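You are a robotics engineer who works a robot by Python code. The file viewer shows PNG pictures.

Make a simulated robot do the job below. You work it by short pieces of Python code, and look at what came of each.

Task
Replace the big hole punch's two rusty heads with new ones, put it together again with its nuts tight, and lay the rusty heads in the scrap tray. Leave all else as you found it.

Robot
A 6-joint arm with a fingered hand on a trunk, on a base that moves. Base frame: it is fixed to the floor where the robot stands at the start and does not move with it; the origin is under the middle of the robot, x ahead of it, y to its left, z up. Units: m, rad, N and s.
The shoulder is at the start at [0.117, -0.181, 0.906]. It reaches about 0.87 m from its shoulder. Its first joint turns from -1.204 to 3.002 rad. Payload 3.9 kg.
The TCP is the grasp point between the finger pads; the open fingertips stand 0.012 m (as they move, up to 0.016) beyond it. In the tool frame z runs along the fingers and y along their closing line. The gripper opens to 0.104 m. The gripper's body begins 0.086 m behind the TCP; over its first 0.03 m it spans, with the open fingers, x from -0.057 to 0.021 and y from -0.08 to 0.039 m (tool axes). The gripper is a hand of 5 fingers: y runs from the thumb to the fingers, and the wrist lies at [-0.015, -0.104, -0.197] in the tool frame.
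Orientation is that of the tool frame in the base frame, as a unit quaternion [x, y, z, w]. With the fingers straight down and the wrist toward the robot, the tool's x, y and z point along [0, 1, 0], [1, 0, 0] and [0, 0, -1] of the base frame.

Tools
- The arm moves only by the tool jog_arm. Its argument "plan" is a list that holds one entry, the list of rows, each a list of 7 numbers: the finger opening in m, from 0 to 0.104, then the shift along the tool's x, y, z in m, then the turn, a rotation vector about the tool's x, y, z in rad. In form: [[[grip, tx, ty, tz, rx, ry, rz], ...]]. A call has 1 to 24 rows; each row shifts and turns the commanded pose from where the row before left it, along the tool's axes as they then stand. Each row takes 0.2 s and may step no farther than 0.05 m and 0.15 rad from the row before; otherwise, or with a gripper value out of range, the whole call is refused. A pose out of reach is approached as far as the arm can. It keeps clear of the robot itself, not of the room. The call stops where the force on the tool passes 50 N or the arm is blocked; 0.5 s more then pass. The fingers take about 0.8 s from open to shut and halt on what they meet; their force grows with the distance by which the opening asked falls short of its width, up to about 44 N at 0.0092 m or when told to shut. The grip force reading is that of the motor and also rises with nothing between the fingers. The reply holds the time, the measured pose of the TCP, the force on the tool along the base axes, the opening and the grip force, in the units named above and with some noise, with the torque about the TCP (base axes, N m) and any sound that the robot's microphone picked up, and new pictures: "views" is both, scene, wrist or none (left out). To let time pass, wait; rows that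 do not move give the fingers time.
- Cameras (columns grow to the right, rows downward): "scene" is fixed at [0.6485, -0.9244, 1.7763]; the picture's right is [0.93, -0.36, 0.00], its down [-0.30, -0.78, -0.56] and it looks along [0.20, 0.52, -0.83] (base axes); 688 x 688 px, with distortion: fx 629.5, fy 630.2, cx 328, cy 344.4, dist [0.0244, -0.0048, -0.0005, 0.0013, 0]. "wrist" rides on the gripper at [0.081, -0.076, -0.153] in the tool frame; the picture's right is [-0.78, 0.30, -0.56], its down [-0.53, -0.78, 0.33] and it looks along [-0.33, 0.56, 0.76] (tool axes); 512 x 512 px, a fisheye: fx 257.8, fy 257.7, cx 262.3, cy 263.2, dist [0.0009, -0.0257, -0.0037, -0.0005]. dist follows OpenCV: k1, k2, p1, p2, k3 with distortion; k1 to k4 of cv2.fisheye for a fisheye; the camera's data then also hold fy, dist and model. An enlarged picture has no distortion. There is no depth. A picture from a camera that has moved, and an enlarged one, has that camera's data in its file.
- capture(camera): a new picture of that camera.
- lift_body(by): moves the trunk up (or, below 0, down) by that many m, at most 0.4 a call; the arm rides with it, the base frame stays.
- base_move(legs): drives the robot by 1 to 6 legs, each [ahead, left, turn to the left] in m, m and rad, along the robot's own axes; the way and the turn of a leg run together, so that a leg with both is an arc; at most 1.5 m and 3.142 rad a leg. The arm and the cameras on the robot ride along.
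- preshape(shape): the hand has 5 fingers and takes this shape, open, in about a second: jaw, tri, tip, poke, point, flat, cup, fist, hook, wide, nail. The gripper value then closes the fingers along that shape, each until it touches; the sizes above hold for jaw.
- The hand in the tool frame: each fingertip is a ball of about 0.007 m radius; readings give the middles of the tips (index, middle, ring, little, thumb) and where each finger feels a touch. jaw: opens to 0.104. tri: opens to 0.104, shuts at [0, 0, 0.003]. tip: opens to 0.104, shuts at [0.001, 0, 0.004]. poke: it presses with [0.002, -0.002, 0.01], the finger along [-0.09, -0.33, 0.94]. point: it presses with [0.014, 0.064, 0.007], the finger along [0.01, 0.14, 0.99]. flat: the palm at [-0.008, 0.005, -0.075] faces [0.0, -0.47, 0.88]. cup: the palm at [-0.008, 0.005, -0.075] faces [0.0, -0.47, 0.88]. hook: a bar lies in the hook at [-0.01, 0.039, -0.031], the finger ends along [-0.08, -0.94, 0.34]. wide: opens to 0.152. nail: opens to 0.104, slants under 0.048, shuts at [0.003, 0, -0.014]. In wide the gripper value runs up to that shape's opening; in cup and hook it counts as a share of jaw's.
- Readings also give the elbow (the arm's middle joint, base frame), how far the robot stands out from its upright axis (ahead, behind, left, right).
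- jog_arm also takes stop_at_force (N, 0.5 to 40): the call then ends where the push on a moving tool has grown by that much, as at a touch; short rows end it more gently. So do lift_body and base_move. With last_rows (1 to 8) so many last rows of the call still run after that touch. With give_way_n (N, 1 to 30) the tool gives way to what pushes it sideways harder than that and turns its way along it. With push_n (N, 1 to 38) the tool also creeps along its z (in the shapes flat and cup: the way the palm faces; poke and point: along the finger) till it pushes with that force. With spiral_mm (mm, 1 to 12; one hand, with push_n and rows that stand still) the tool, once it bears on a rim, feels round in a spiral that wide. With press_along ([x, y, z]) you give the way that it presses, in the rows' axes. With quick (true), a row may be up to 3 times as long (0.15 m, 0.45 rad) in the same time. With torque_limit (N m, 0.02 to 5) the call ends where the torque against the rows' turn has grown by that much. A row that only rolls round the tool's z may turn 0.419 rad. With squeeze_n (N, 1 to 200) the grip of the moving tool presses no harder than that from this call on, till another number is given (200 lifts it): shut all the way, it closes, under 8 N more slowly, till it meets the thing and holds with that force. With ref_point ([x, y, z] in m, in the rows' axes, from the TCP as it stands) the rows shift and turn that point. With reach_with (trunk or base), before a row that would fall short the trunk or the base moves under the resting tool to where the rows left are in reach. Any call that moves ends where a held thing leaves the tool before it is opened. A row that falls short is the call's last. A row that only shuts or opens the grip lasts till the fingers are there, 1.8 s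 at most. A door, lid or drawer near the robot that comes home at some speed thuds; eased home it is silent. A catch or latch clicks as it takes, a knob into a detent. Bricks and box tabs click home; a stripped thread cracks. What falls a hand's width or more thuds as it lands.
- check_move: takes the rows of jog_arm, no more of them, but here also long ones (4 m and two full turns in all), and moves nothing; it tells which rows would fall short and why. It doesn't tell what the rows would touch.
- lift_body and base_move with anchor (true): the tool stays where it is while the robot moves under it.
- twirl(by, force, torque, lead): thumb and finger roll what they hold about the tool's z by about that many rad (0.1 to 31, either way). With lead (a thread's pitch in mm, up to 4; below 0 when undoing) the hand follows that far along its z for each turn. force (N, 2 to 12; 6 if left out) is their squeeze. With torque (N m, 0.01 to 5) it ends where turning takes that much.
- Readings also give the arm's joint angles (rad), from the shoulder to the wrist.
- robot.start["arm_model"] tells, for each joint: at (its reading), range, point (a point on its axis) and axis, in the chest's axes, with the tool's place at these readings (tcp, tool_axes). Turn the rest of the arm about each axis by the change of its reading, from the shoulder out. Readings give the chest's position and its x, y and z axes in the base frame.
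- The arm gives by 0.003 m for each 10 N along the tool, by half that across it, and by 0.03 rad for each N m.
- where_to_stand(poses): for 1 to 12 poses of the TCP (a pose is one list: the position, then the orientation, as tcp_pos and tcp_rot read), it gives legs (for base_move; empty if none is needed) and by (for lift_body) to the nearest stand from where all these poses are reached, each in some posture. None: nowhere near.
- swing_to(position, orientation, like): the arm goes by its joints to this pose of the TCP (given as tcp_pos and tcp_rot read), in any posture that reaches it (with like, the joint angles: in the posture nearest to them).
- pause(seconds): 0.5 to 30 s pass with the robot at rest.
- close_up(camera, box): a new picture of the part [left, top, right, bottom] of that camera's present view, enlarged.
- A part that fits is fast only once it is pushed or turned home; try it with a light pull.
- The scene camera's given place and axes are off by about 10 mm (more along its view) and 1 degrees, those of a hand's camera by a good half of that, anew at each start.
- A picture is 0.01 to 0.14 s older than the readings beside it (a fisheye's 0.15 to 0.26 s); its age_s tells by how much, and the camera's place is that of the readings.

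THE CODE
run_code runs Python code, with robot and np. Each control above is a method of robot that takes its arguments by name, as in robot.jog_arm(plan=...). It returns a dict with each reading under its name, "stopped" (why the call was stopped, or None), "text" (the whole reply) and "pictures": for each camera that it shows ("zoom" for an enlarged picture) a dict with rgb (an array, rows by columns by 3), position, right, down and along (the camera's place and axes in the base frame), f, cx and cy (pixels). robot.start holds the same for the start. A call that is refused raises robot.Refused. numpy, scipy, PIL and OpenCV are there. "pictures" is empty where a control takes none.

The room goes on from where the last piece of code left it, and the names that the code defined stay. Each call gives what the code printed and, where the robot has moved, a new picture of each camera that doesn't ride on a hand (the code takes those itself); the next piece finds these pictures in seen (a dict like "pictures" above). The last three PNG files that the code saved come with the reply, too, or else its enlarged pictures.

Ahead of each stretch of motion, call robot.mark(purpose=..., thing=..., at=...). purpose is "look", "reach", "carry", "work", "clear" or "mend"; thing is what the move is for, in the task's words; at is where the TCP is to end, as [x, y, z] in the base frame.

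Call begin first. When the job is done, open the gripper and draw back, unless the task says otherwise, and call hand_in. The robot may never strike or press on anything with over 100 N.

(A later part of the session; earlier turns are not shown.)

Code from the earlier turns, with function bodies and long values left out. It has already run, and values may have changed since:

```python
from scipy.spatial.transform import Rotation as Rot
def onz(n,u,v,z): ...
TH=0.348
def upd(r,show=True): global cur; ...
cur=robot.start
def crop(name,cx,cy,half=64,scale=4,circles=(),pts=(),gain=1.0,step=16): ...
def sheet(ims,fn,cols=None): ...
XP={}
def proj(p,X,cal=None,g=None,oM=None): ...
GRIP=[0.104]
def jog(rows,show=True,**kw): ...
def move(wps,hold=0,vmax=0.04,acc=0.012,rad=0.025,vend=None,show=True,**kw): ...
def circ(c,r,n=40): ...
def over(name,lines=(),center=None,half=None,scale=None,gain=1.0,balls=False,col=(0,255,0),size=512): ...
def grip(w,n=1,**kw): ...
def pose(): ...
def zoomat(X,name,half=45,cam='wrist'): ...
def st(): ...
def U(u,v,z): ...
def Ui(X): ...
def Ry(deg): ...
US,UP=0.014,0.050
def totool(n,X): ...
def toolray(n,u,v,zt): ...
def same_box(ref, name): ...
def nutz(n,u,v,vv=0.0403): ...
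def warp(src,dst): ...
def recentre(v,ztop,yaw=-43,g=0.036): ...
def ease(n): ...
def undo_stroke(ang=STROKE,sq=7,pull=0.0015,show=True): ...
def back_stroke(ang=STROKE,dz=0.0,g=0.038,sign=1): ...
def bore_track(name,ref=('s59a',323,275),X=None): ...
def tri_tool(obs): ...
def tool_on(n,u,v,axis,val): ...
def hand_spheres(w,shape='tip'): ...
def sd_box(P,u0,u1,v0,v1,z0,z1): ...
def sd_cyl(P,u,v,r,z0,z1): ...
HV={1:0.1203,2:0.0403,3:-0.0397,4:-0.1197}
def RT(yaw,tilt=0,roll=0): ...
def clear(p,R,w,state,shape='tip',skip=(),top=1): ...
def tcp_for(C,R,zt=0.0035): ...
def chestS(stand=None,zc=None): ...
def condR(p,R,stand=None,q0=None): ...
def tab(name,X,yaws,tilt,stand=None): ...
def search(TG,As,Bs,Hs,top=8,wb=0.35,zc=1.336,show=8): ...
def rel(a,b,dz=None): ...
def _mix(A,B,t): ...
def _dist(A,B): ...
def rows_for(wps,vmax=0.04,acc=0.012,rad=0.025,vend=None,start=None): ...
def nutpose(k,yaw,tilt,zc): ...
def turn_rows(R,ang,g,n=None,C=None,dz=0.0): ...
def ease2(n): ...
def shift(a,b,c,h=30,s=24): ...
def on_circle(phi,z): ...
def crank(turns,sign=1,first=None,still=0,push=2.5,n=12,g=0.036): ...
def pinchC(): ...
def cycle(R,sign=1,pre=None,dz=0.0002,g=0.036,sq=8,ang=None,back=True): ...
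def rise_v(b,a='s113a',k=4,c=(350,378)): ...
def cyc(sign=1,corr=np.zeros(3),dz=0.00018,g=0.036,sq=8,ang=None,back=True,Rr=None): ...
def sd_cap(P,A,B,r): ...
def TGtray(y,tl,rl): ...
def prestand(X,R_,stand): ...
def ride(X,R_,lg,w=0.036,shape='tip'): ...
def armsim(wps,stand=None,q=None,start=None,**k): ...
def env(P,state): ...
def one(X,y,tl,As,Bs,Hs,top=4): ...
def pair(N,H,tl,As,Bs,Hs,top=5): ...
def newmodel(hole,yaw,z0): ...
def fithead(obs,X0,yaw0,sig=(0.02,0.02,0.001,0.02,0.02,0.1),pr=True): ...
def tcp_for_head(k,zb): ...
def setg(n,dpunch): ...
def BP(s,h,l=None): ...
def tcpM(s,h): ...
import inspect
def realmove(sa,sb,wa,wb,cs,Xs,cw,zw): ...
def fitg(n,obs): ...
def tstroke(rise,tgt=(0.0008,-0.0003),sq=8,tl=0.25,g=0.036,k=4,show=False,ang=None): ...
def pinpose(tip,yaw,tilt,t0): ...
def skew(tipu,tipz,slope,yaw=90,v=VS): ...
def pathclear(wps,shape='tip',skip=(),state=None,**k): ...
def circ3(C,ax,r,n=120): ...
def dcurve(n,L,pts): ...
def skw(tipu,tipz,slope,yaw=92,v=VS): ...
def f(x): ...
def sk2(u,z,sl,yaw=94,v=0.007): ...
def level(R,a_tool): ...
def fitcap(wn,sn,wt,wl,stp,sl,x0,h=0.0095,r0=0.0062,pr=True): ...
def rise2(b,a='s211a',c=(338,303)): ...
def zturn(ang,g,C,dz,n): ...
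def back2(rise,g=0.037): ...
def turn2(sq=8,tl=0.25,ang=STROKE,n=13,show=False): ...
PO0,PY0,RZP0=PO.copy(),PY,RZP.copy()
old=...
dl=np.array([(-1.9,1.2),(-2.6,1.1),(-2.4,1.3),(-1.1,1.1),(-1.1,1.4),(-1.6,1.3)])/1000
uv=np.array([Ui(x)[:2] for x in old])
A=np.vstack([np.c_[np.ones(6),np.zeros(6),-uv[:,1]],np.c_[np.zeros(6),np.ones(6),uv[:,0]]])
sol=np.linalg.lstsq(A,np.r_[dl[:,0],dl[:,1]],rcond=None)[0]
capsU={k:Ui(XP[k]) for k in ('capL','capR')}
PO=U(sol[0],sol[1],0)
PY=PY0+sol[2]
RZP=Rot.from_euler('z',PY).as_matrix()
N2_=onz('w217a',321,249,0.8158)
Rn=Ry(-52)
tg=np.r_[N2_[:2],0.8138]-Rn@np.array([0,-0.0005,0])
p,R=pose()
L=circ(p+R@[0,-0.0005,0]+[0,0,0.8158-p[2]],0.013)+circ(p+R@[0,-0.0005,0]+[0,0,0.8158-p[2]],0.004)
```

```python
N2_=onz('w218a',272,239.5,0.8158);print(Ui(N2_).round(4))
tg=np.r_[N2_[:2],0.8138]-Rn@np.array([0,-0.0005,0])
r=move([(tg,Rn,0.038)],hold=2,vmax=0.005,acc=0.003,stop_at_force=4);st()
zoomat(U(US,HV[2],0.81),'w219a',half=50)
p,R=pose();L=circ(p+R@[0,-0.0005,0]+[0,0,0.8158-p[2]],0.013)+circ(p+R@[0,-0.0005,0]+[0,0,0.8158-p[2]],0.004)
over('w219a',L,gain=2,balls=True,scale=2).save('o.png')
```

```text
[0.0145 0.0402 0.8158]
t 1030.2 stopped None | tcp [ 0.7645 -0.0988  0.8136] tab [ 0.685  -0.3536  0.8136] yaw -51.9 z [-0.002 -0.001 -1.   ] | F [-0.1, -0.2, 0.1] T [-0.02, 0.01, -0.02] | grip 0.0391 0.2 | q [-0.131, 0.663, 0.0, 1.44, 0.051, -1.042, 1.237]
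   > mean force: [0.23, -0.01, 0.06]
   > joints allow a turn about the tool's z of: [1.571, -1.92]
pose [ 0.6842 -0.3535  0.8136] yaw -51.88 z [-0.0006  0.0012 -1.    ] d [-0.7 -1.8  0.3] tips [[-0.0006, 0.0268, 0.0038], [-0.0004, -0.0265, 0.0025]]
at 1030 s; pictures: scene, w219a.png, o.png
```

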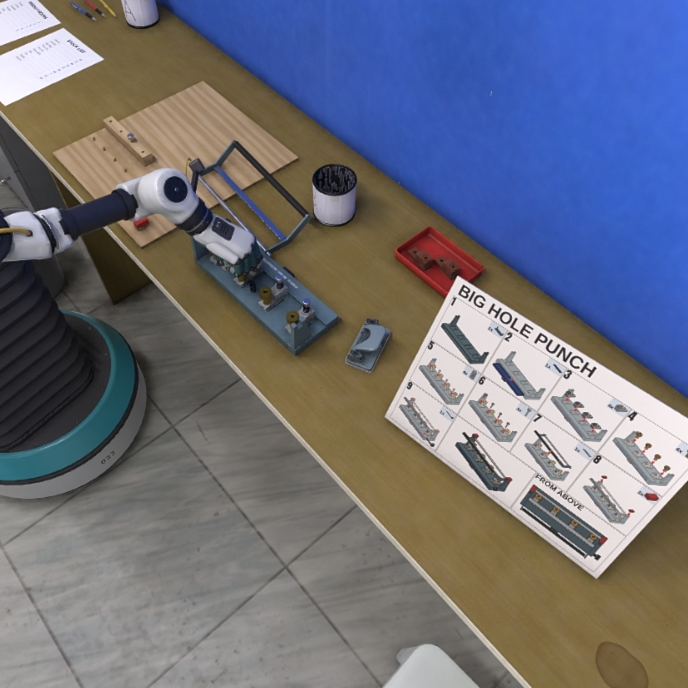

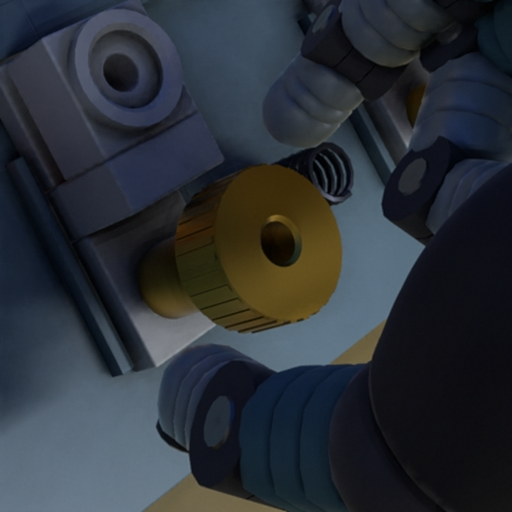

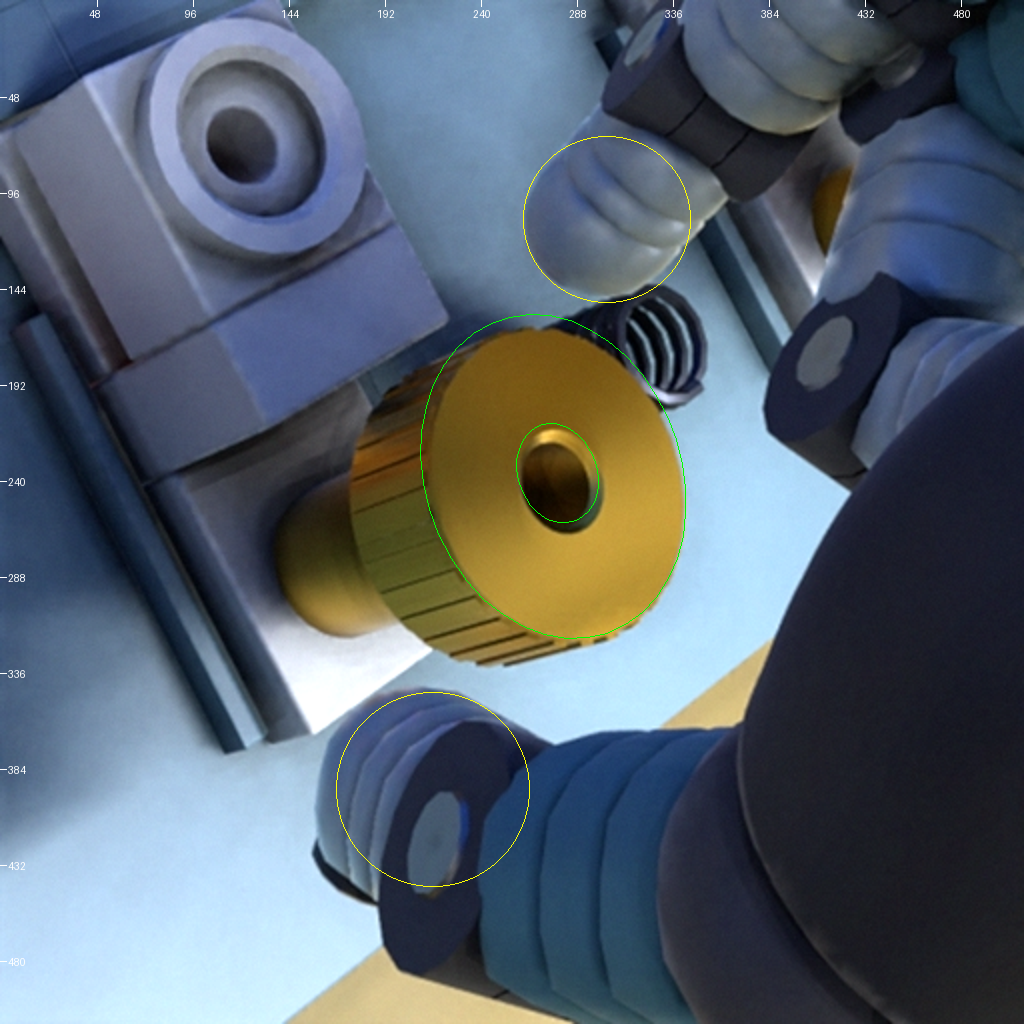

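```python
robot.mark(purpose='work',thing='nut of the second head',at=[float(x) for x in U(US,0.0404,0.8138)])
r=jog([[0.033,-0.001,-0.0004,0,0,0,0],[0.0,0,0,0,0,0,0]],squeeze_n=12);print(cur['fingertips'],cur['touch'])
zoomat(U(US,HV[2],0.81),'w220a',half=50)
p,R=pose();L=circ(p+R@[0,-0.0005,0]+[0,0,0.8158-p[2]],0.013)+circ(p+R@[0,-0.0005,0]+[0,0,0.8158-p[2]],0.004)
sheet([over('w220a',L,gain=2,balls=True,center=(270,256),half=150,scale=2),over('w214a',[],gain=2.5,balls=True,center=(300,245),half=150,scale=2)],'o.png')
print(toolray('w214a',314.5,232,-0.0022))
```

```text
t 1032.1 stopped None | tcp [ 0.7615 -0.0978  0.8143] tab [ 0.6825 -0.3516  0.8143] yaw -51.9 z [-0.002 -0.001 -1.   ] | F [-0.4, 0.9, 0.9] T [-0.03, 0.02, 0.02] | grip 0.0197 12.2 | q [-0.138, 0.665, 0.0, 1.447, 0.051, -1.044, 1.243]
   > touch: [[-0.0008, 0.0129, 0.0035], -, -, -, [0.0019, -0.0115, 0.0032]]
   > joints allow a turn about the tool's z of: [1.571, -1.92]
[[-0.0001, 0.0166, 0.0038], [-0.0091, -0.0035, -0.0528], [-0.0261, -0.007, -0.0609], [-0.0359, -0.0075, -0.0664], [0.0002, -0.0157, 0.003]] [[-0.0008, 0.0129, 0.0035], None, None, None, [0.0019, -0.0115, 0.0032]]
[ 0.0001 -0.0008 -0.0022]
at 1032 s; pictures: scene, w220a.png, o.png
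```

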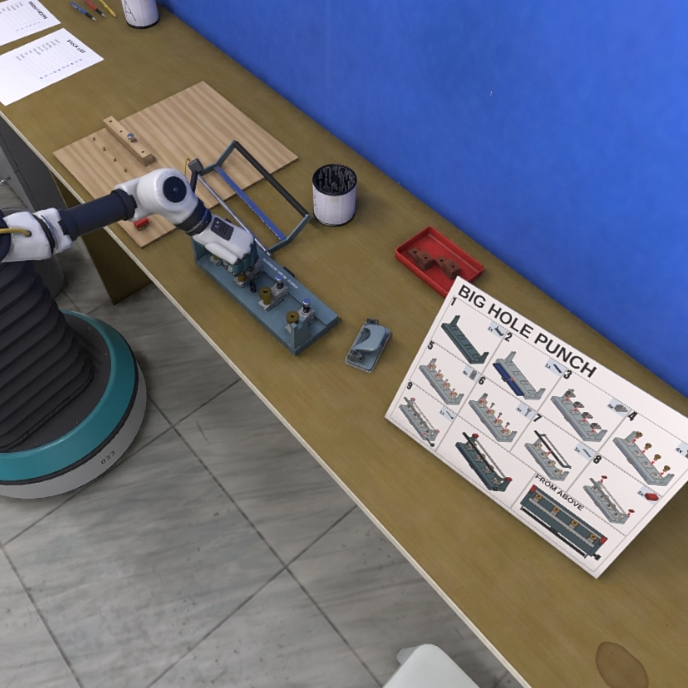

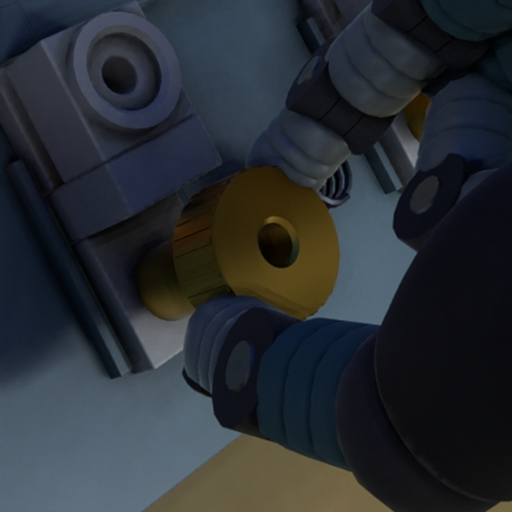

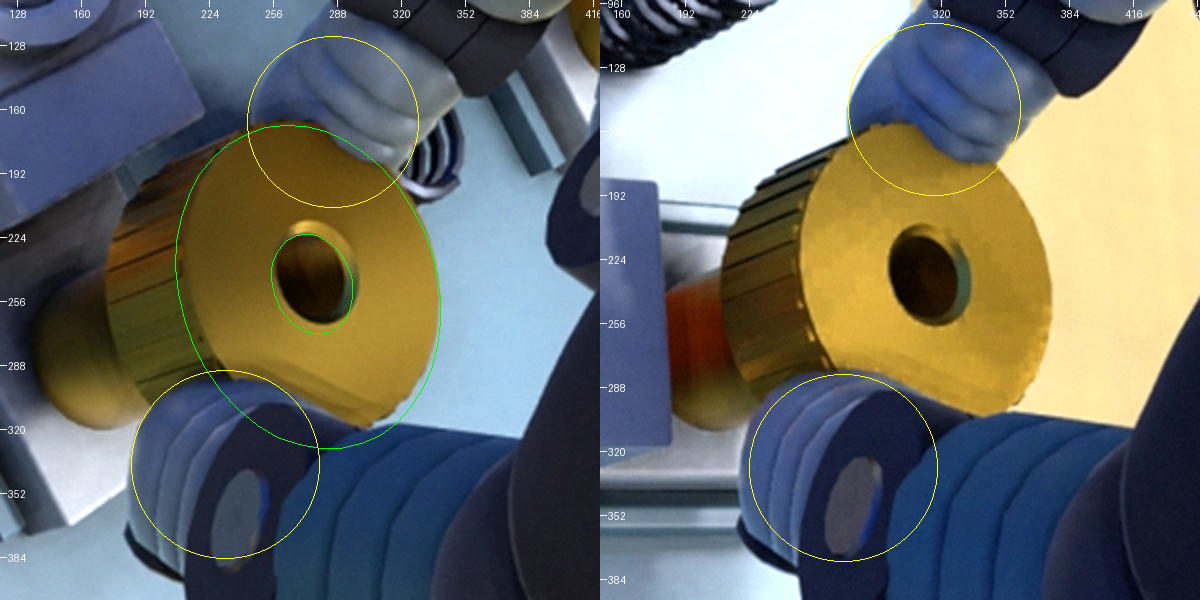

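```python
r=jog([[0.0,0,0,0,0,0,float(np.radians(42)*w_)] for w_ in ease(10)],True,torque_limit=0.2,squeeze_n=16)
zoomat(U(US,HV[2],0.81),'w221a',half=50);print(cur['fingertips'])
p,R=pose();L=circ(p+R@[0,-0.0005,0]+[0,0,0.8158-p[2]],0.013)+circ(p+R@[0,-0.0005,0]+[0,0,0.8158-p[2]],0.004)
over('w221a',L,gain=2,balls=True,center=(270,256),half=150,scale=2).save('o.png')
```

```text
t 1034.4 stopped stopped in row 8: the torque grew by the amount asked; the commanded pose is now the measured one | tcp [ 0.765  -0.0975  0.8152] tab [ 0.6859 -0.3525  0.8152] yaw -80.4 z [ 0.002  0.007 -1.   ] | F [4.2, 2.6, 0.8] T [0.03, -0.05, 0.18] | grip 0.0186 16.1 | q [0.054, 0.548, 0.0, 1.311, -0.101, -1.351, 1.573]
   > touch: [[-0.0011, 0.0118, 0.0042], -, -, -, [0.0034, -0.0094, 0.0028]]
   > joints allow a turn about the tool's z of: [1.222, -2.443]
   > stopped in row 8: the torque grew by the amount asked; the commanded pose is now the measured one
[[0.0015, 0.016, 0.0041], [-0.0078, -0.0016, -0.058], [-0.0253, -0.005, -0.066], [-0.0371, -0.0049, -0.0696], [0.006, -0.0135, 0.0021]]
at 1034 s; pictures: scene, w221a.png, o.png
```

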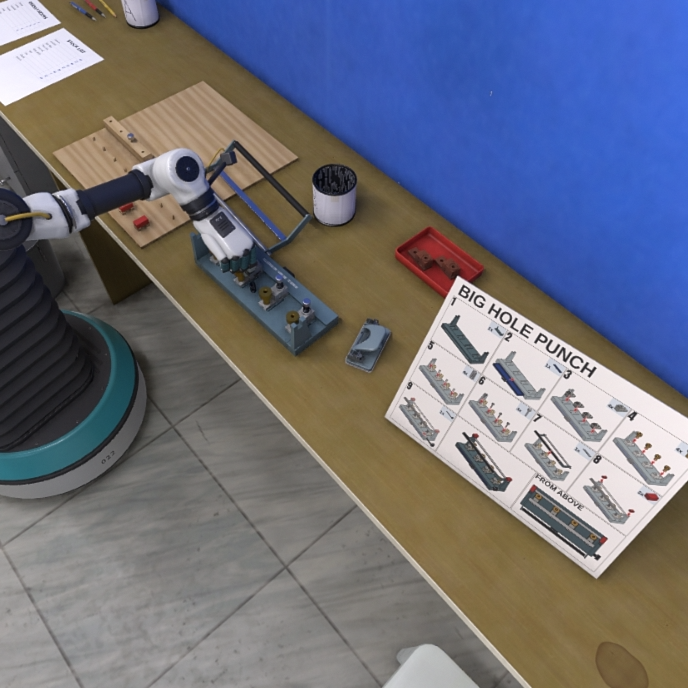

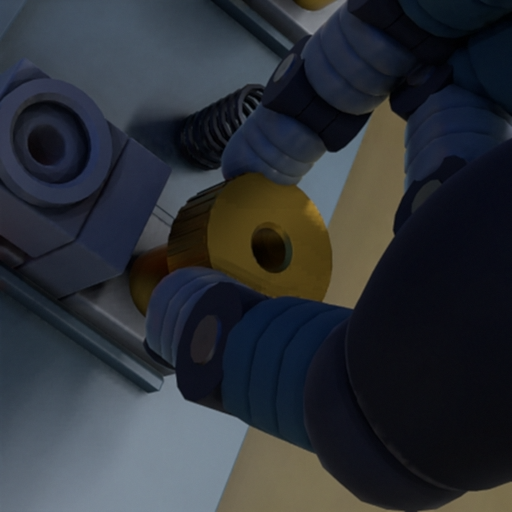

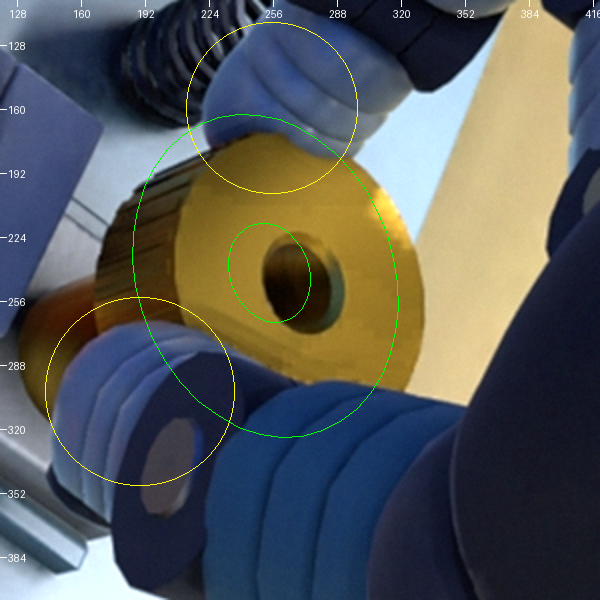

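```python
r=grip(0.038)
STATE={2:'hn',4:'hnsp'}
p,R=pose();print(Ui(p).round(4))
Rn=Ry(-62)
for y in (-50,-62,-75,-90,-105): print(y,clear(U(US,0.0404,0.8138),Ry(y),0.038,STATE,'tri',skip=('nut2',),top=3))
print(clear(U(US,0.0404,0.86),Rn,0.104,STATE,'tri',top=2))
r=move([(U(US,0.0404,0.862),Rn,0.038)],vmax=0.02,acc=0.006,stop_at_force=6)
upd(robot.preshape(shape='tri'),False);GRIP[0]=0.038
r=move([(U(US,0.0404,0.85),Rn,0.038),(U(US,0.0404,0.833),Rn,0.038)],hold=3,vmax=0.008,acc=0.003,squeeze_n=12);st();print(cur['fingertips'])
zoomat(U(US,HV[2],0.82),'w222a',half=50);zoomat(U(US,HV[2],0.81),'s222a',half=30,cam='scene')
p,R=pose();L=circ(np.r_[p[:2],0.8158],0.013)+circ(np.r_[p[:2],0.8158],0.004)
over('w222a',L,gain=2,balls=True,scale=2).save('o.png')
```

```text
t 1036.4 stopped None | tcp [ 0.7641 -0.0973  0.815 ] tab [ 0.6851 -0.352   0.815 ] yaw -80.4 z [ 0.002  0.007 -1.   ] | F [0.0, -0.7, 0.1] T [0.0, 0.01, 0.0] | grip 0.0387 0.1 | q [0.054, 0.548, 0.0, 1.311, -0.099, -1.351, 1.573]
   > mean force: [1.27, 0.21, -0.23]
   > joints allow a turn about the tool's z of: [1.222, -2.443]
[0.0159 0.0408 0.8142]
-50 [(5.4, 'head2', 'index'), (20.3, 'stud2', 'thumb'), (25.5, 'rail2', 'index')]
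-62 [(7.7, 'head2', 'index'), (20.3, 'stud2', 'thumb'), (24.7, 'nut3', 'middle')]
-75 [(10.4, 'head2', 'index'), (20.3, 'stud2', 'thumb'), (23.1, 'nut3', 'middle')]
-90 [(13.3, 'head2', 'index'), (20.3, 'stud2', 'thumb'), (24.2, 'nut3', 'index')]
-105 [(12.3, 'head2', 'thumb'), (20.3, 'stud2', 'thumb'), (23.3, 'nut3', 'index')]
[(27.5, 'pin3', 'middle'), (34.9, 'spr3', 'middle')]
t 1039.1 stopped None | tcp [ 0.7589 -0.0995  0.8628] tab [ 0.6795 -0.3523  0.8628] yaw -62.4 z [-0.001  0.002 -1.   ] | F [-0.4, -0.4, -0.6] T [0.01, 0.02, -0.02] | grip 0.0385 0.1 | q [-0.134, 0.726, 0.0, 1.588, 0.08, -1.295, 1.407]
   > joints allow a turn about the tool's z of: [1.745, -1.222]
t 1041.9 stopped None | tcp [ 0.7617 -0.0982  0.8328] tab [ 0.6826 -0.3521  0.8328] yaw -62.0 z [ 0.001  0.003 -1.   ] | F [1.2, 0.0, 0.5] T [0.0, 0.02, 0.0] | grip 0.0387 0.0 | q [-0.093, 0.653, 0.0, 1.48, 0.017, -1.215, 1.37]
   > mean force: [0.1, -0.05, -0.05]
   > joints allow a turn about the tool's z of: [1.571, -2.269]
pose [ 0.6827 -0.3518  0.833 ] yaw -62.07 z [ 0.0015  0.0018 -1.    ] d [0.3 0.3 0.8] tips [[0.0092, 0.026, 0.0048], [-0.0012, -0.0261, 0.0029]]
[[0.0092, 0.026, 0.0048], [-0.0089, 0.0264, 0.0041], [-0.0251, -0.0068, -0.0555], [-0.0358, -0.0082, -0.0625], [-0.0012, -0.0261, 0.0029]]
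at 1042 s; pictures: scene, w222a.png, s222a.png, o.png
```

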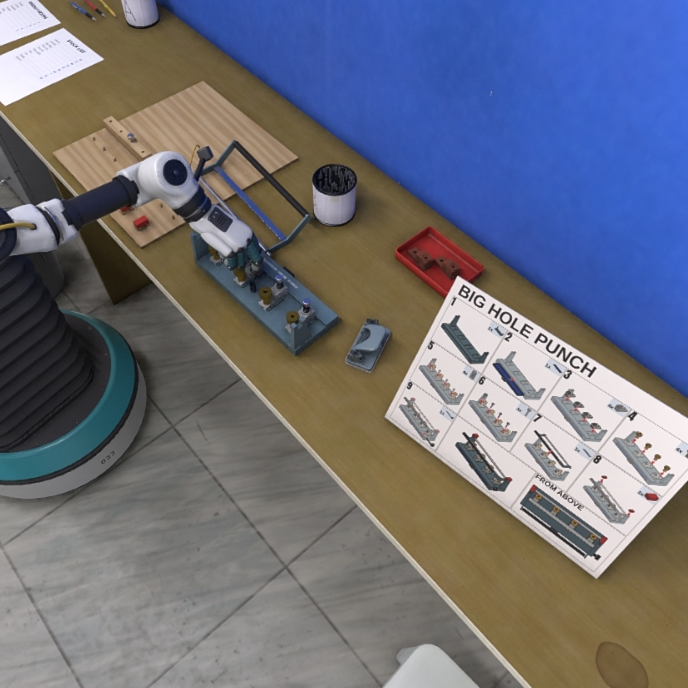

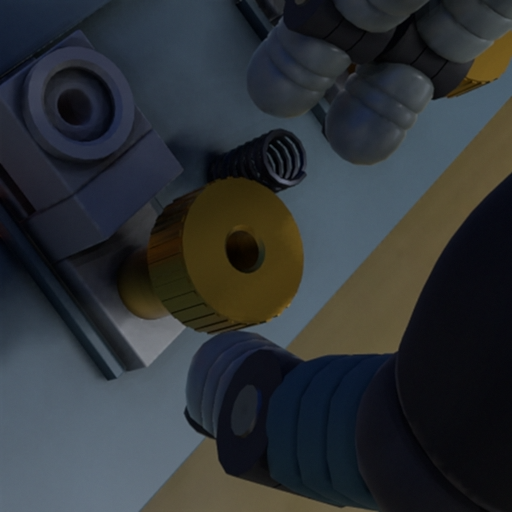

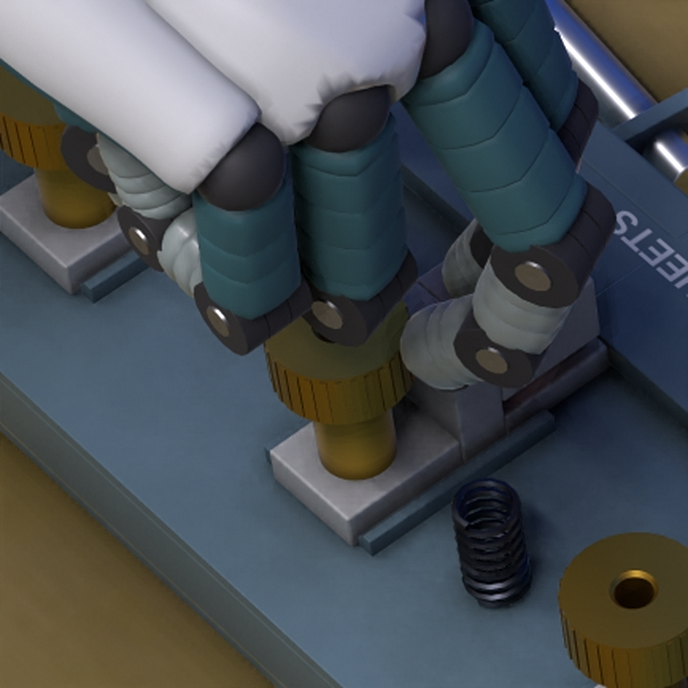

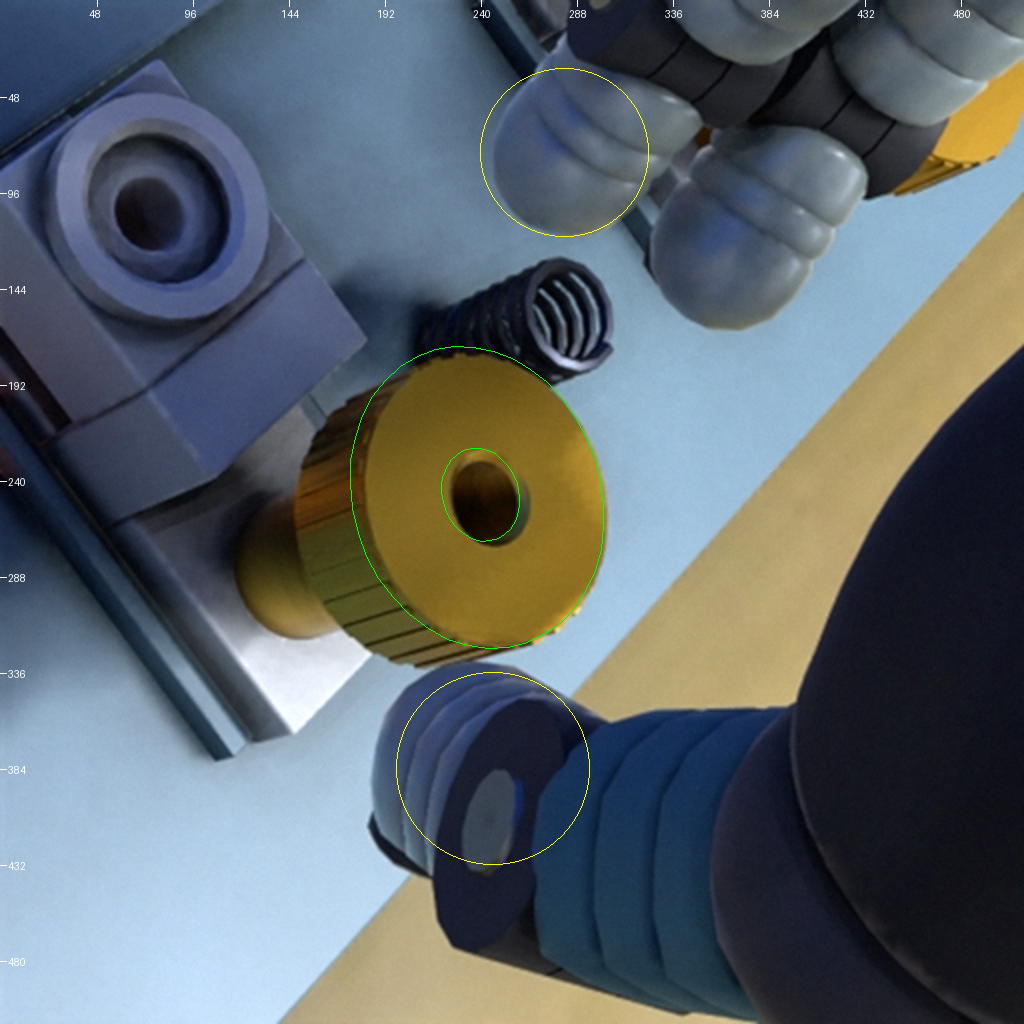

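```python
print('nut3',Ui(onz('s222a',633,590,0.8158)).round(4))
N2_=onz('w222a',244,248.5,0.8158);tg=np.r_[N2_[:2],0.8138]-Rn@np.array([0,0.0007,0])
r=move([(tg+[0,0,0.008],Rn,0.038),(tg,Rn,0.038)],vmax=0.007,acc=0.004,stop_at_force=4)
r=grip(0.0,squeeze_n=12);print(cur['fingertips'])
zoomat(U(US,HV[2],0.81),'w223a',half=50)
ok=sum(t is not None for t in cur['touch'])>=3 and np.linalg.norm(r['force'])<5;print(ok)
if ok:
    r=jog([[0.0,0,0,0,0,0,float(np.radians(36)*w_)] for w_ in ease(14)],True,torque_limit=0.3,squeeze_n=22);print(cur['fingertips'])
    zoomat(U(US,HV[2],0.81),'w224a',half=50)
    sheet([crop('w223a',270,256,150,2,gain=2.5),crop('w224a',270,256,150,2,gain=2.5)],'o.png')
```

```text
nut3 [ 0.0139 -0.0395  0.8158]
t 1043.3 stopped None | tcp [ 0.7608 -0.0979  0.8142] tab [ 0.6818 -0.3515  0.8142] yaw -62.0 z [-0.001  0.002 -1.   ] | F [-0.1, 1.3, -0.3] T [0.03, 0.02, -0.02] | grip 0.0387 0.1 | q [-0.077, 0.618, 0.0, 1.415, -0.017, -1.164, 1.365]
   > joints allow a turn about the tool's z of: [1.396, -2.094]
t 1045.1 stopped None | tcp [ 0.7609 -0.098   0.814 ] tab [ 0.6819 -0.3516  0.814 ] yaw -62.0 z [-0.001  0.002 -1.   ] | F [-0.4, -0.9, 0.7] T [0.0, 0.0, 0.01] | grip 0.0191 8.0 | q [-0.079, 0.618, 0.0, 1.415, -0.017, -1.162, 1.367]
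   > mean force: [0.33, -0.25, 0.33]
   > touch: [[0.0063, 0.012, 0.0041], [-0.0051, 0.0116, 0.0029], -, -, [0.0013, -0.0107, 0.0018]]
   > joints allow a turn about the tool's z of: [1.396, -2.094]
[[0.0088, 0.0157, 0.0041], [-0.0084, 0.0157, 0.0038], [-0.0252, -0.0072, -0.0598], [-0.0361, -0.007, -0.0666], [0.0005, -0.0155, 0.0015]]
True
t 1049.6 stopped None | tcp [ 0.7664 -0.0973  0.8136] tab [ 0.6873 -0.3528  0.8136] yaw -97.2 z [ 0.006 -0.001 -1.   ] | F [8.1, 2.2, -0.6] T [-0.08, -0.01, 0.22] | grip 0.0161 22.9 | q [0.182, 0.496, 0.0, 1.178, -0.157, -1.501, 1.765]
   > touch: [[0.0064, 0.0077, 0.0029], [-0.0095, 0.0127, 0.0034], -, -, [-0.0004, -0.0099, 0.002]]
   > joints allow a turn about the tool's z of: [0.873, -2.793]
[[0.0087, 0.0108, 0.0026], [-0.0102, 0.0174, 0.0042], [-0.0251, -0.0048, -0.0657], [-0.0376, -0.0055, -0.0701], [-0.0001, -0.0145, 0.0025]]
at 1050 s; pictures: scene, w223a.png, w224a.png, o.png
```

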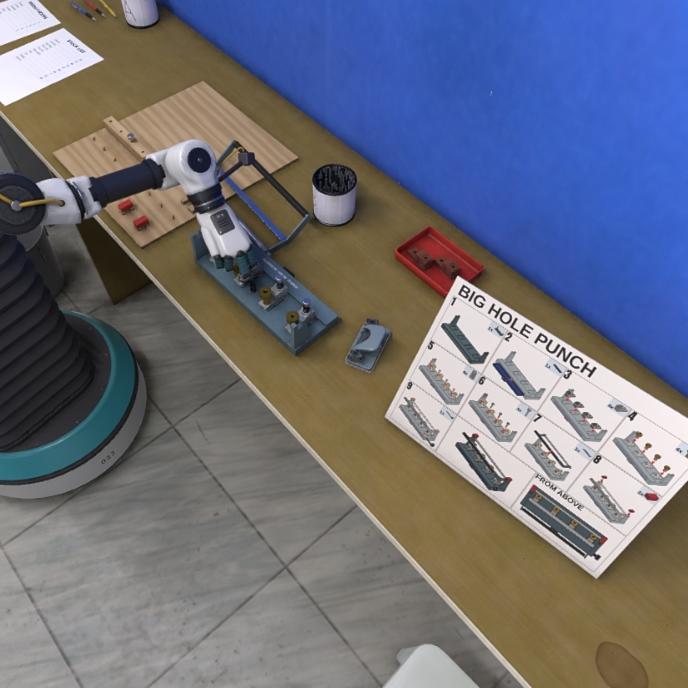

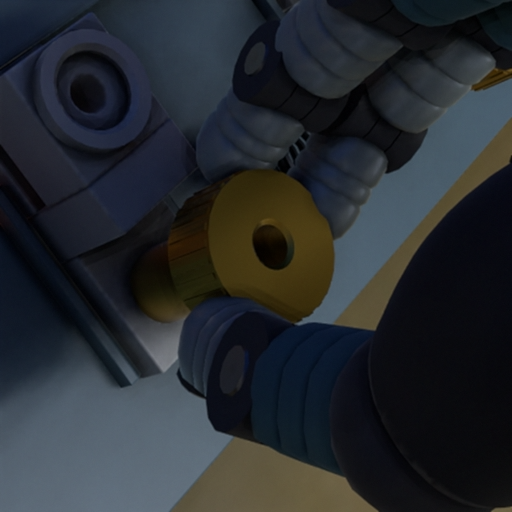

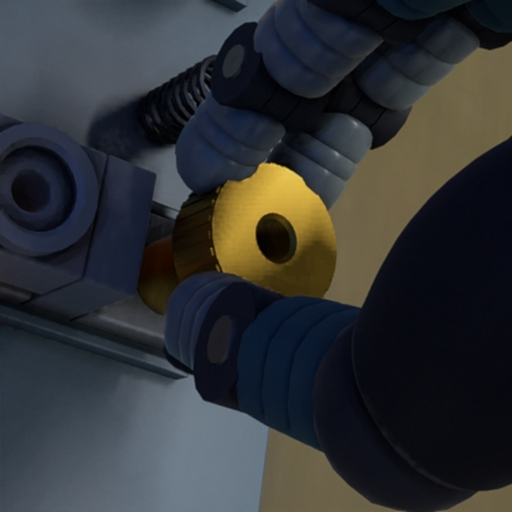

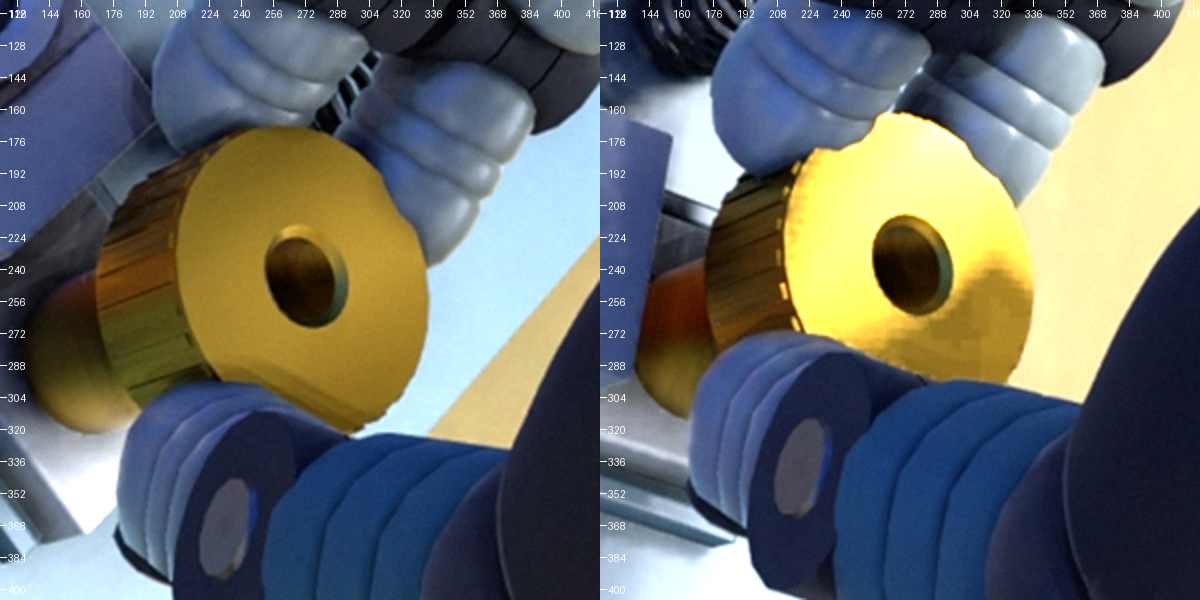

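```python
robot.mark(purpose='clear',thing='nut of the second head',at=[float(x) for x in U(US,0.0404,0.845)])
r=grip(0.038);p,R=pose();print(Ui(p).round(4))
zoomat(U(US,HV[2],0.81),'s225a',half=30,cam='scene')
u,v=proj('s225a',U(0.014,-0.0395,0.8158))[0];print(shift('s222a','s225a',(u,v),h=20,s=20))
SP2=np.array([0.0166,0.0066]);res=[]
for y in (-30,-20,-15,-10,-5,0):
    for tl in (0,6,10):
        for ro in (0,-6,-10):
            R_=RT(y,tl,ro);X=U(*SP2,0.7895)-R_@np.array([0,0.001,0.0035]);res.append((clear(X,R_,0.019,STATE,'tri',skip=('base',)),y,tl,ro,round(condR(X,R_,None,np.array(cur['joint angles']))[0],3)))
res.sort(reverse=True)
for r_ in res[:6]+[r_ for r_ in res if r_[2]==0 and r_[3]==0]+[r_ for r_ in res if r_[2]==6 and r_[3]==0][:2]+[r_ for r_ in res if r_[2]==0 and r_[3]!=0][:3]: print(r_)
```

```text
t 1052.2 stopped None | tcp [ 0.7664 -0.097   0.8133] tab [ 0.6874 -0.3525  0.8133] yaw -96.6 z [ 0.004 -0.004 -1.   ] | F [0.6, 0.9, -0.4] T [0.0, 0.02, 0.01] | grip 0.0385 0.0 | q [0.194, 0.494, 0.0, 1.162, -0.161, -1.492, 1.754]
   > mean force: [0.24, 0.02, 0.03]
   > joints allow a turn about the tool's z of: [0.873, -2.793]
[0.0183 0.041  0.8135]
(array([-0.0341, -0.0165]), 0.9983032941818237)
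((10.7, 'rail2', 'thumb'), -15, 10, -6, np.float64(0.053))
((10.1, 'rail2', 'thumb'), -15, 10, -10, np.float64(0.043))
((9.8, 'head2', 'index'), -10, 6, -6, np.float64(0.044))
((9.6, 'nut3', 'ring'), -15, 6, -10, np.float64(0.04))
((9.6, 'head2', 'index'), -10, 10, 0, np.float64(0.059))
((9.6, 'head2', 'index'), -10, 6, -10, np.float64(0.036))
((5.7, 'pin3', 'ring'), 0, 0, 0, np.float64(0.043))
((5.7, 'pin3', 'ring'), -5, 0, 0, np.float64(0.045))
((5.4, 'nut3', 'ring'), -10, 0, 0, np.float64(0.047))
((3.9, 'nut3', 'ring'), -15, 0, 0, np.float64(0.051))
((2.2, 'nut3', 'ring'), -20, 0, 0, np.float64(0.054))
((0.7, 'nut3', 'ring'), -30, 0, 0, np.float64(0.063))
((8.6, 'pin3', 'ring'), -10, 6, 0, np.float64(0.054))
((8.1, 'nut3', 'ring'), -15, 6, 0, np.float64(0.058))
((7.0, 'nut3', 'ring'), -5, 0, -10, np.float64(0.028))
((7.0, 'head2', 'index'), 0, 0, -6, np.float64(0.033))
((7.0, 'head2', 'index'), 0, 0, -10, np.float64(0.026))
at 1052 s; pictures: scene, s225a.png
```

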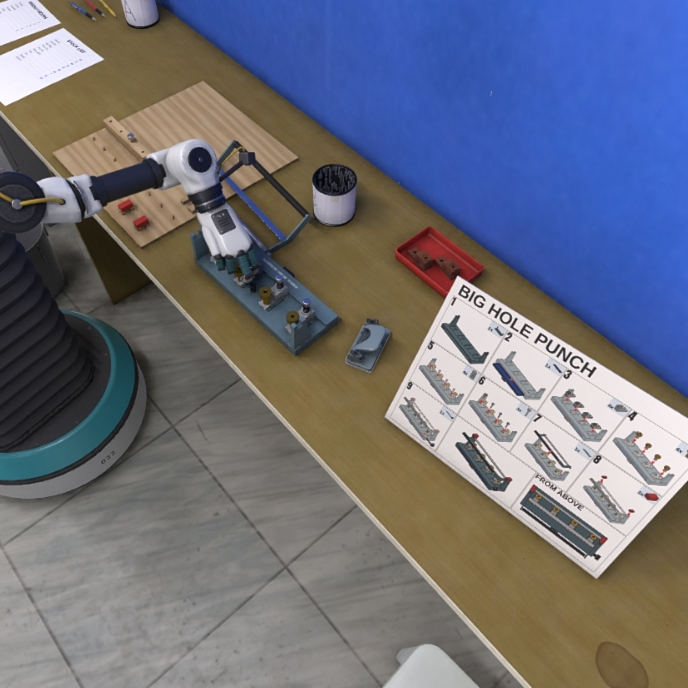

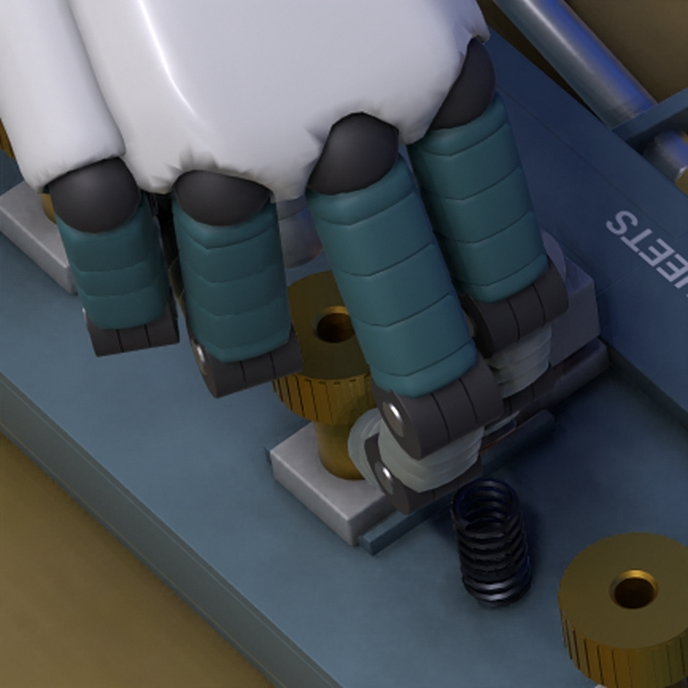

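```python
RS2=RT(-8,3);G2=U(*SP2,0.7895)-RS2@np.array([0,0.001,0.0035])
robot.mark(purpose='reach',thing='spring of the second head',at=[float(x) for x in G2])
w=[(p+[0,0,0.035],R,0.036),(G2+[0,0,0.052],RT(-25,3),0.02),(G2+[0,0,0.021],RS2,0.02)]
print(pathclear(w,'tri',rad=0.012));armsim(w,rad=0.012)
r=move(w,hold=2,vmax=0.04,acc=0.009,rad=0.012,vend=0.005,squeeze_n=8,stop_at_force=None) if False else move(w,hold=2,vmax=0.04,acc=0.009,rad=0.012,vend=0.005,squeeze_n=8)
st();print(cur['fingertips'])
zoomat(U(*SP2,0.80),'w226a',half=45);zoomat(U(US,HV[2],0.81),'s226a',half=30,cam='scene')
p,R=pose();L=circ(np.r_[(p+R@[0,0.001,0.0035])[:2],0.795],0.006)
sheet([over('w226a',L,gain=1.8,balls=True),over('s226a',L,center=(430,400),half=256,scale=1,balls=True)],'o.png')
```

```text
(15, (5.3, 'nut2', 'middle'))
rows 15 sheet 0.408 sv 0.051 body 0.58 dq 0.21 lowest joint 0.968 [-0.22  0.88  0.    1.36  0.71 -0.59  0.26]
t 1056.2 stopped None | tcp [ 0.7717 -0.1303  0.8147] tab [ 0.681  -0.3857  0.8147] yaw -9.2 z [ 0.01  -0.05  -0.999] | F [-0.9, 0.0, -0.5] T [-0.03, -0.01, 0.02] | grip 0.0209 0.1 | q [-0.262, 0.895, 0.0, 1.388, 0.661, -0.579, 0.349]
   > mean force: [0.08, -0.2, 0.12]
   > joints allow a turn about the tool's z of: [2.269, -1.047]
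pose [ 0.6815 -0.3861  0.8142] yaw -9.17 z [-0.0077 -0.0504 -0.9987] d [-0.3  0.3 -2.1] tips [[0.0093, 0.0156, 0.0046], [0.0001, -0.0183, 0.004]]
[[0.0093, 0.0156, 0.0046], [-0.0086, 0.0164, 0.0043], [-0.0249, -0.0069, -0.0559], [-0.036, -0.0084, -0.0627], [0.0001, -0.0183, 0.004]]
at 1056 s; pictures: scene, w226a.png, s226a.png, o.png
```

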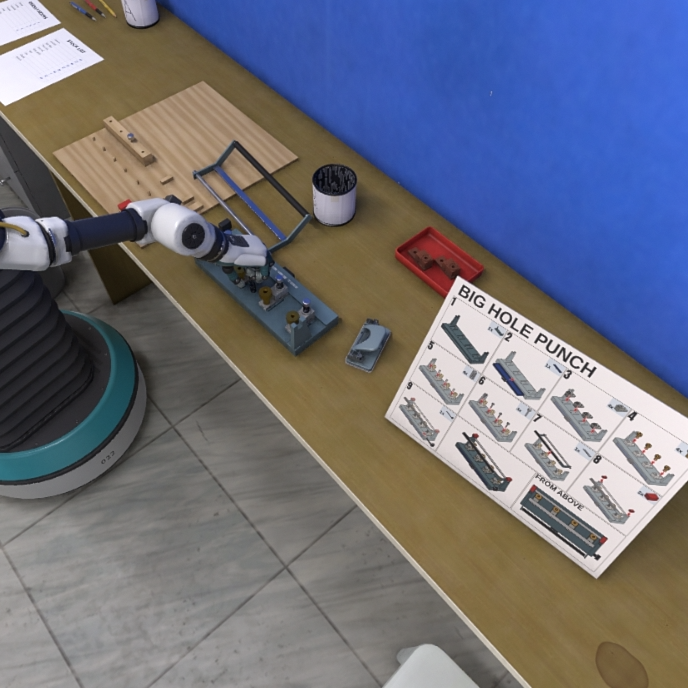

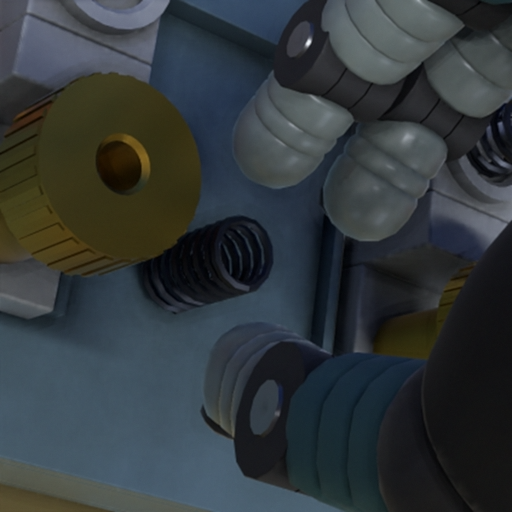

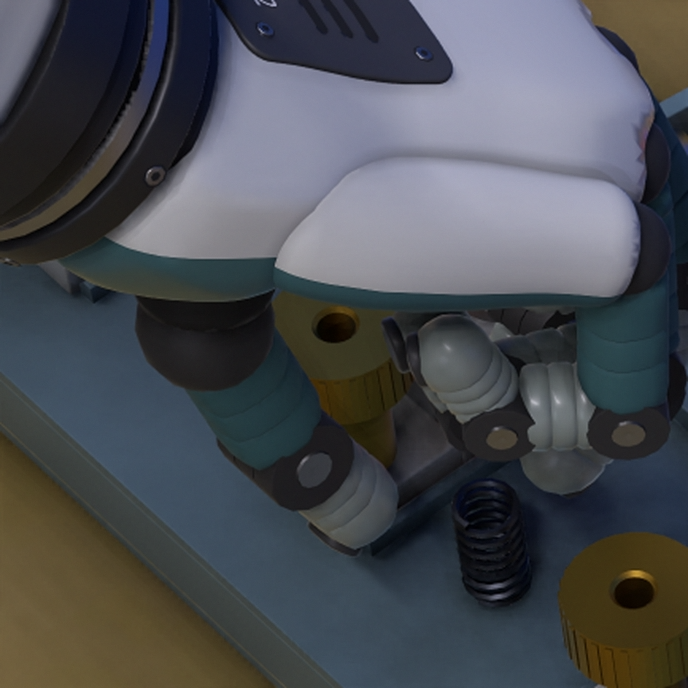

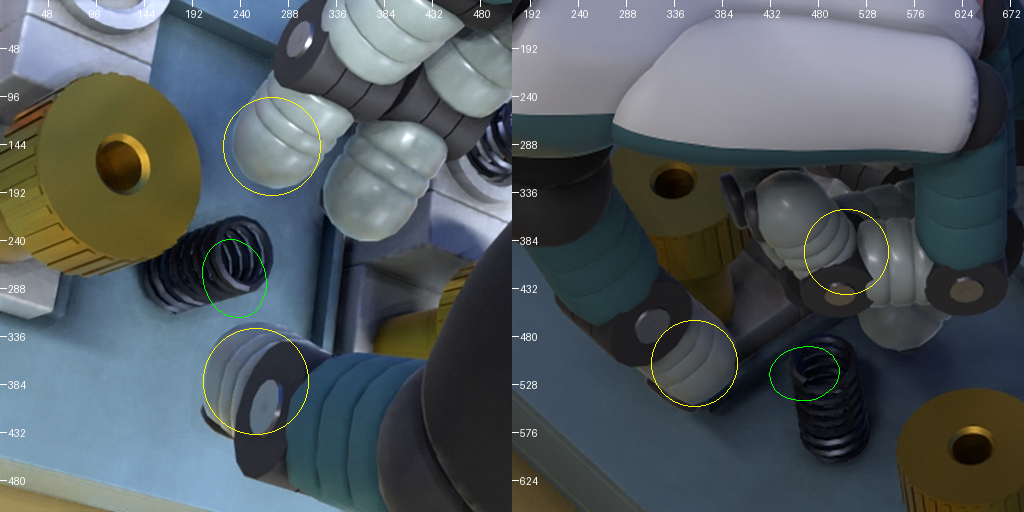

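```python
Xs_=onz('w226a',242,254.5,0.7955);print(Ui(Xs_).round(4),Ui(onz('s226a',485,509,0.7955)).round(4))
G2=np.r_[Xs_[:2],0.7895]-RS2@np.array([0,0.001,0.0035])
r=move([(G2+[0,0,0.016],RS2,0.02),(G2,RS2,0.02)],hold=2,vmax=0.006,acc=0.003,rad=0.003,stop_at_force=3.2);st()
zoomat(U(*SP2,0.79),'w227a',half=45)
p,R=pose();L=circ(np.r_[(p+R@[0,0.001,0.0035])[:2],0.7955],0.006)
over('w227a',L,gain=1.8,balls=True).save('o.png')
```

```text
[0.0161 0.006  0.7955] [0.0156 0.0052 0.7955]
t 1057.9 stopped None | tcp [ 0.7749 -0.1279  0.7947] tab [ 0.6848 -0.3845  0.7947] yaw -7.7 z [ 0.012 -0.048 -0.999] | F [-0.1, -0.1, 0.0] T [-0.01, 0.0, 0.0] | grip 0.0209 0.0 | q [-0.185, 0.834, 0.0, 1.293, 0.714, -0.567, 0.194]
   > mean force: [0.24, 0.09, 0.16]
   > joints allow a turn about the tool's z of: [2.094, -0.873]
pose [ 0.6849 -0.3851  0.7941] yaw -7.79 z [-0.0051 -0.0467 -0.9989] d [-0.3 -0.9 -2. ] tips [[0.0093, 0.0156, 0.0046], [0.0001, -0.0183, 0.004]]
at 1058 s; pictures: scene, w227a.png, o.png
```

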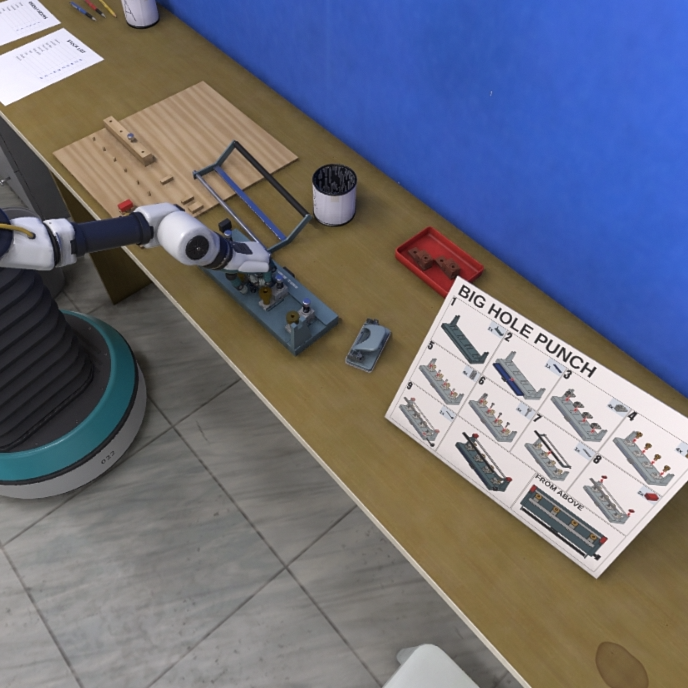

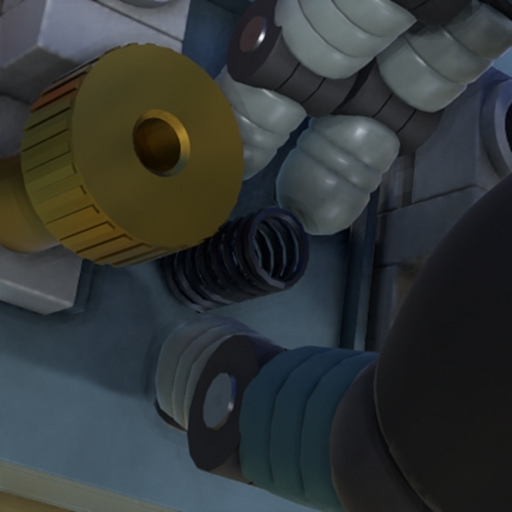

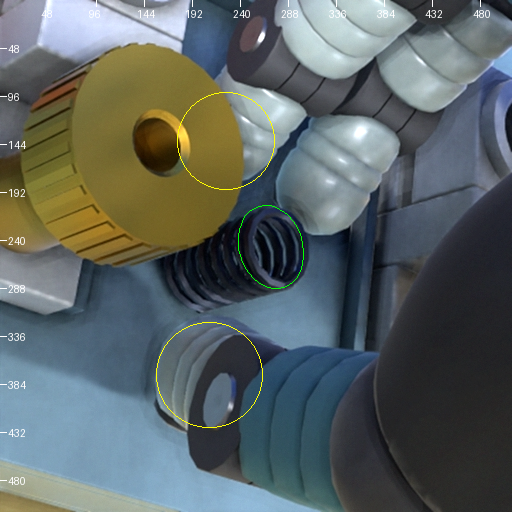

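```python
NB2=U(*Ui(onz('s226a',335,324,0.8157)));F2=onz('s226a',497,577,0.774);print('nut2',Ui(NB2).round(4),'foot',Ui(F2).round(4),'ring2',Ui(onz('s214a',512,267.5,0.8014)+0).round(4))
r=grip(0.0,squeeze_n=4);print(cur['fingertips'],cur['touch'])
zoomat(U(*SP2,0.79),'w228a',half=45)
sheet([crop('w227a',230,220,128,3,gain=2.2),crop('w228a',230,220,128,3,gain=2.2)],'o.png')
```

```text
nut2 [0.0138 0.0406 0.8157] foot [0.0168 0.0069 0.774 ] ring2 [0.0525 0.0387 0.8014]
t 1059.5 stopped None | tcp [ 0.7749 -0.128   0.7949] tab [ 0.6848 -0.3846  0.7949] yaw -7.7 z [ 0.012 -0.048 -0.999] | F [-0.3, 0.6, 0.7] T [-0.02, 0.01, -0.04] | grip 0.0037 4.0 | q [-0.187, 0.834, 0.0, 1.295, 0.714, -0.567, 0.194]
   > mean force: [0.04, -0.01, 0.25]
   > touch: [[0.0055, 0.0019, 0.0043], [-0.0046, 0.0036, 0.0037], -, -, [0.0005, -0.0066, 0.0025]]
   > joints allow a turn about the tool's z of: [2.094, -0.873]
[[0.009, 0.0059, 0.0042], [-0.0083, 0.008, 0.0041], [-0.025, -0.0068, -0.0606], [-0.0359, -0.0067, -0.0656], [-0.0001, -0.0114, 0.0036]] [[0.0055, 0.0019, 0.0043], [-0.0046, 0.0036, 0.0037], None, None, [0.0005, -0.0066, 0.0025]]
at 1059 s; pictures: scene, w228a.png, o.png
```

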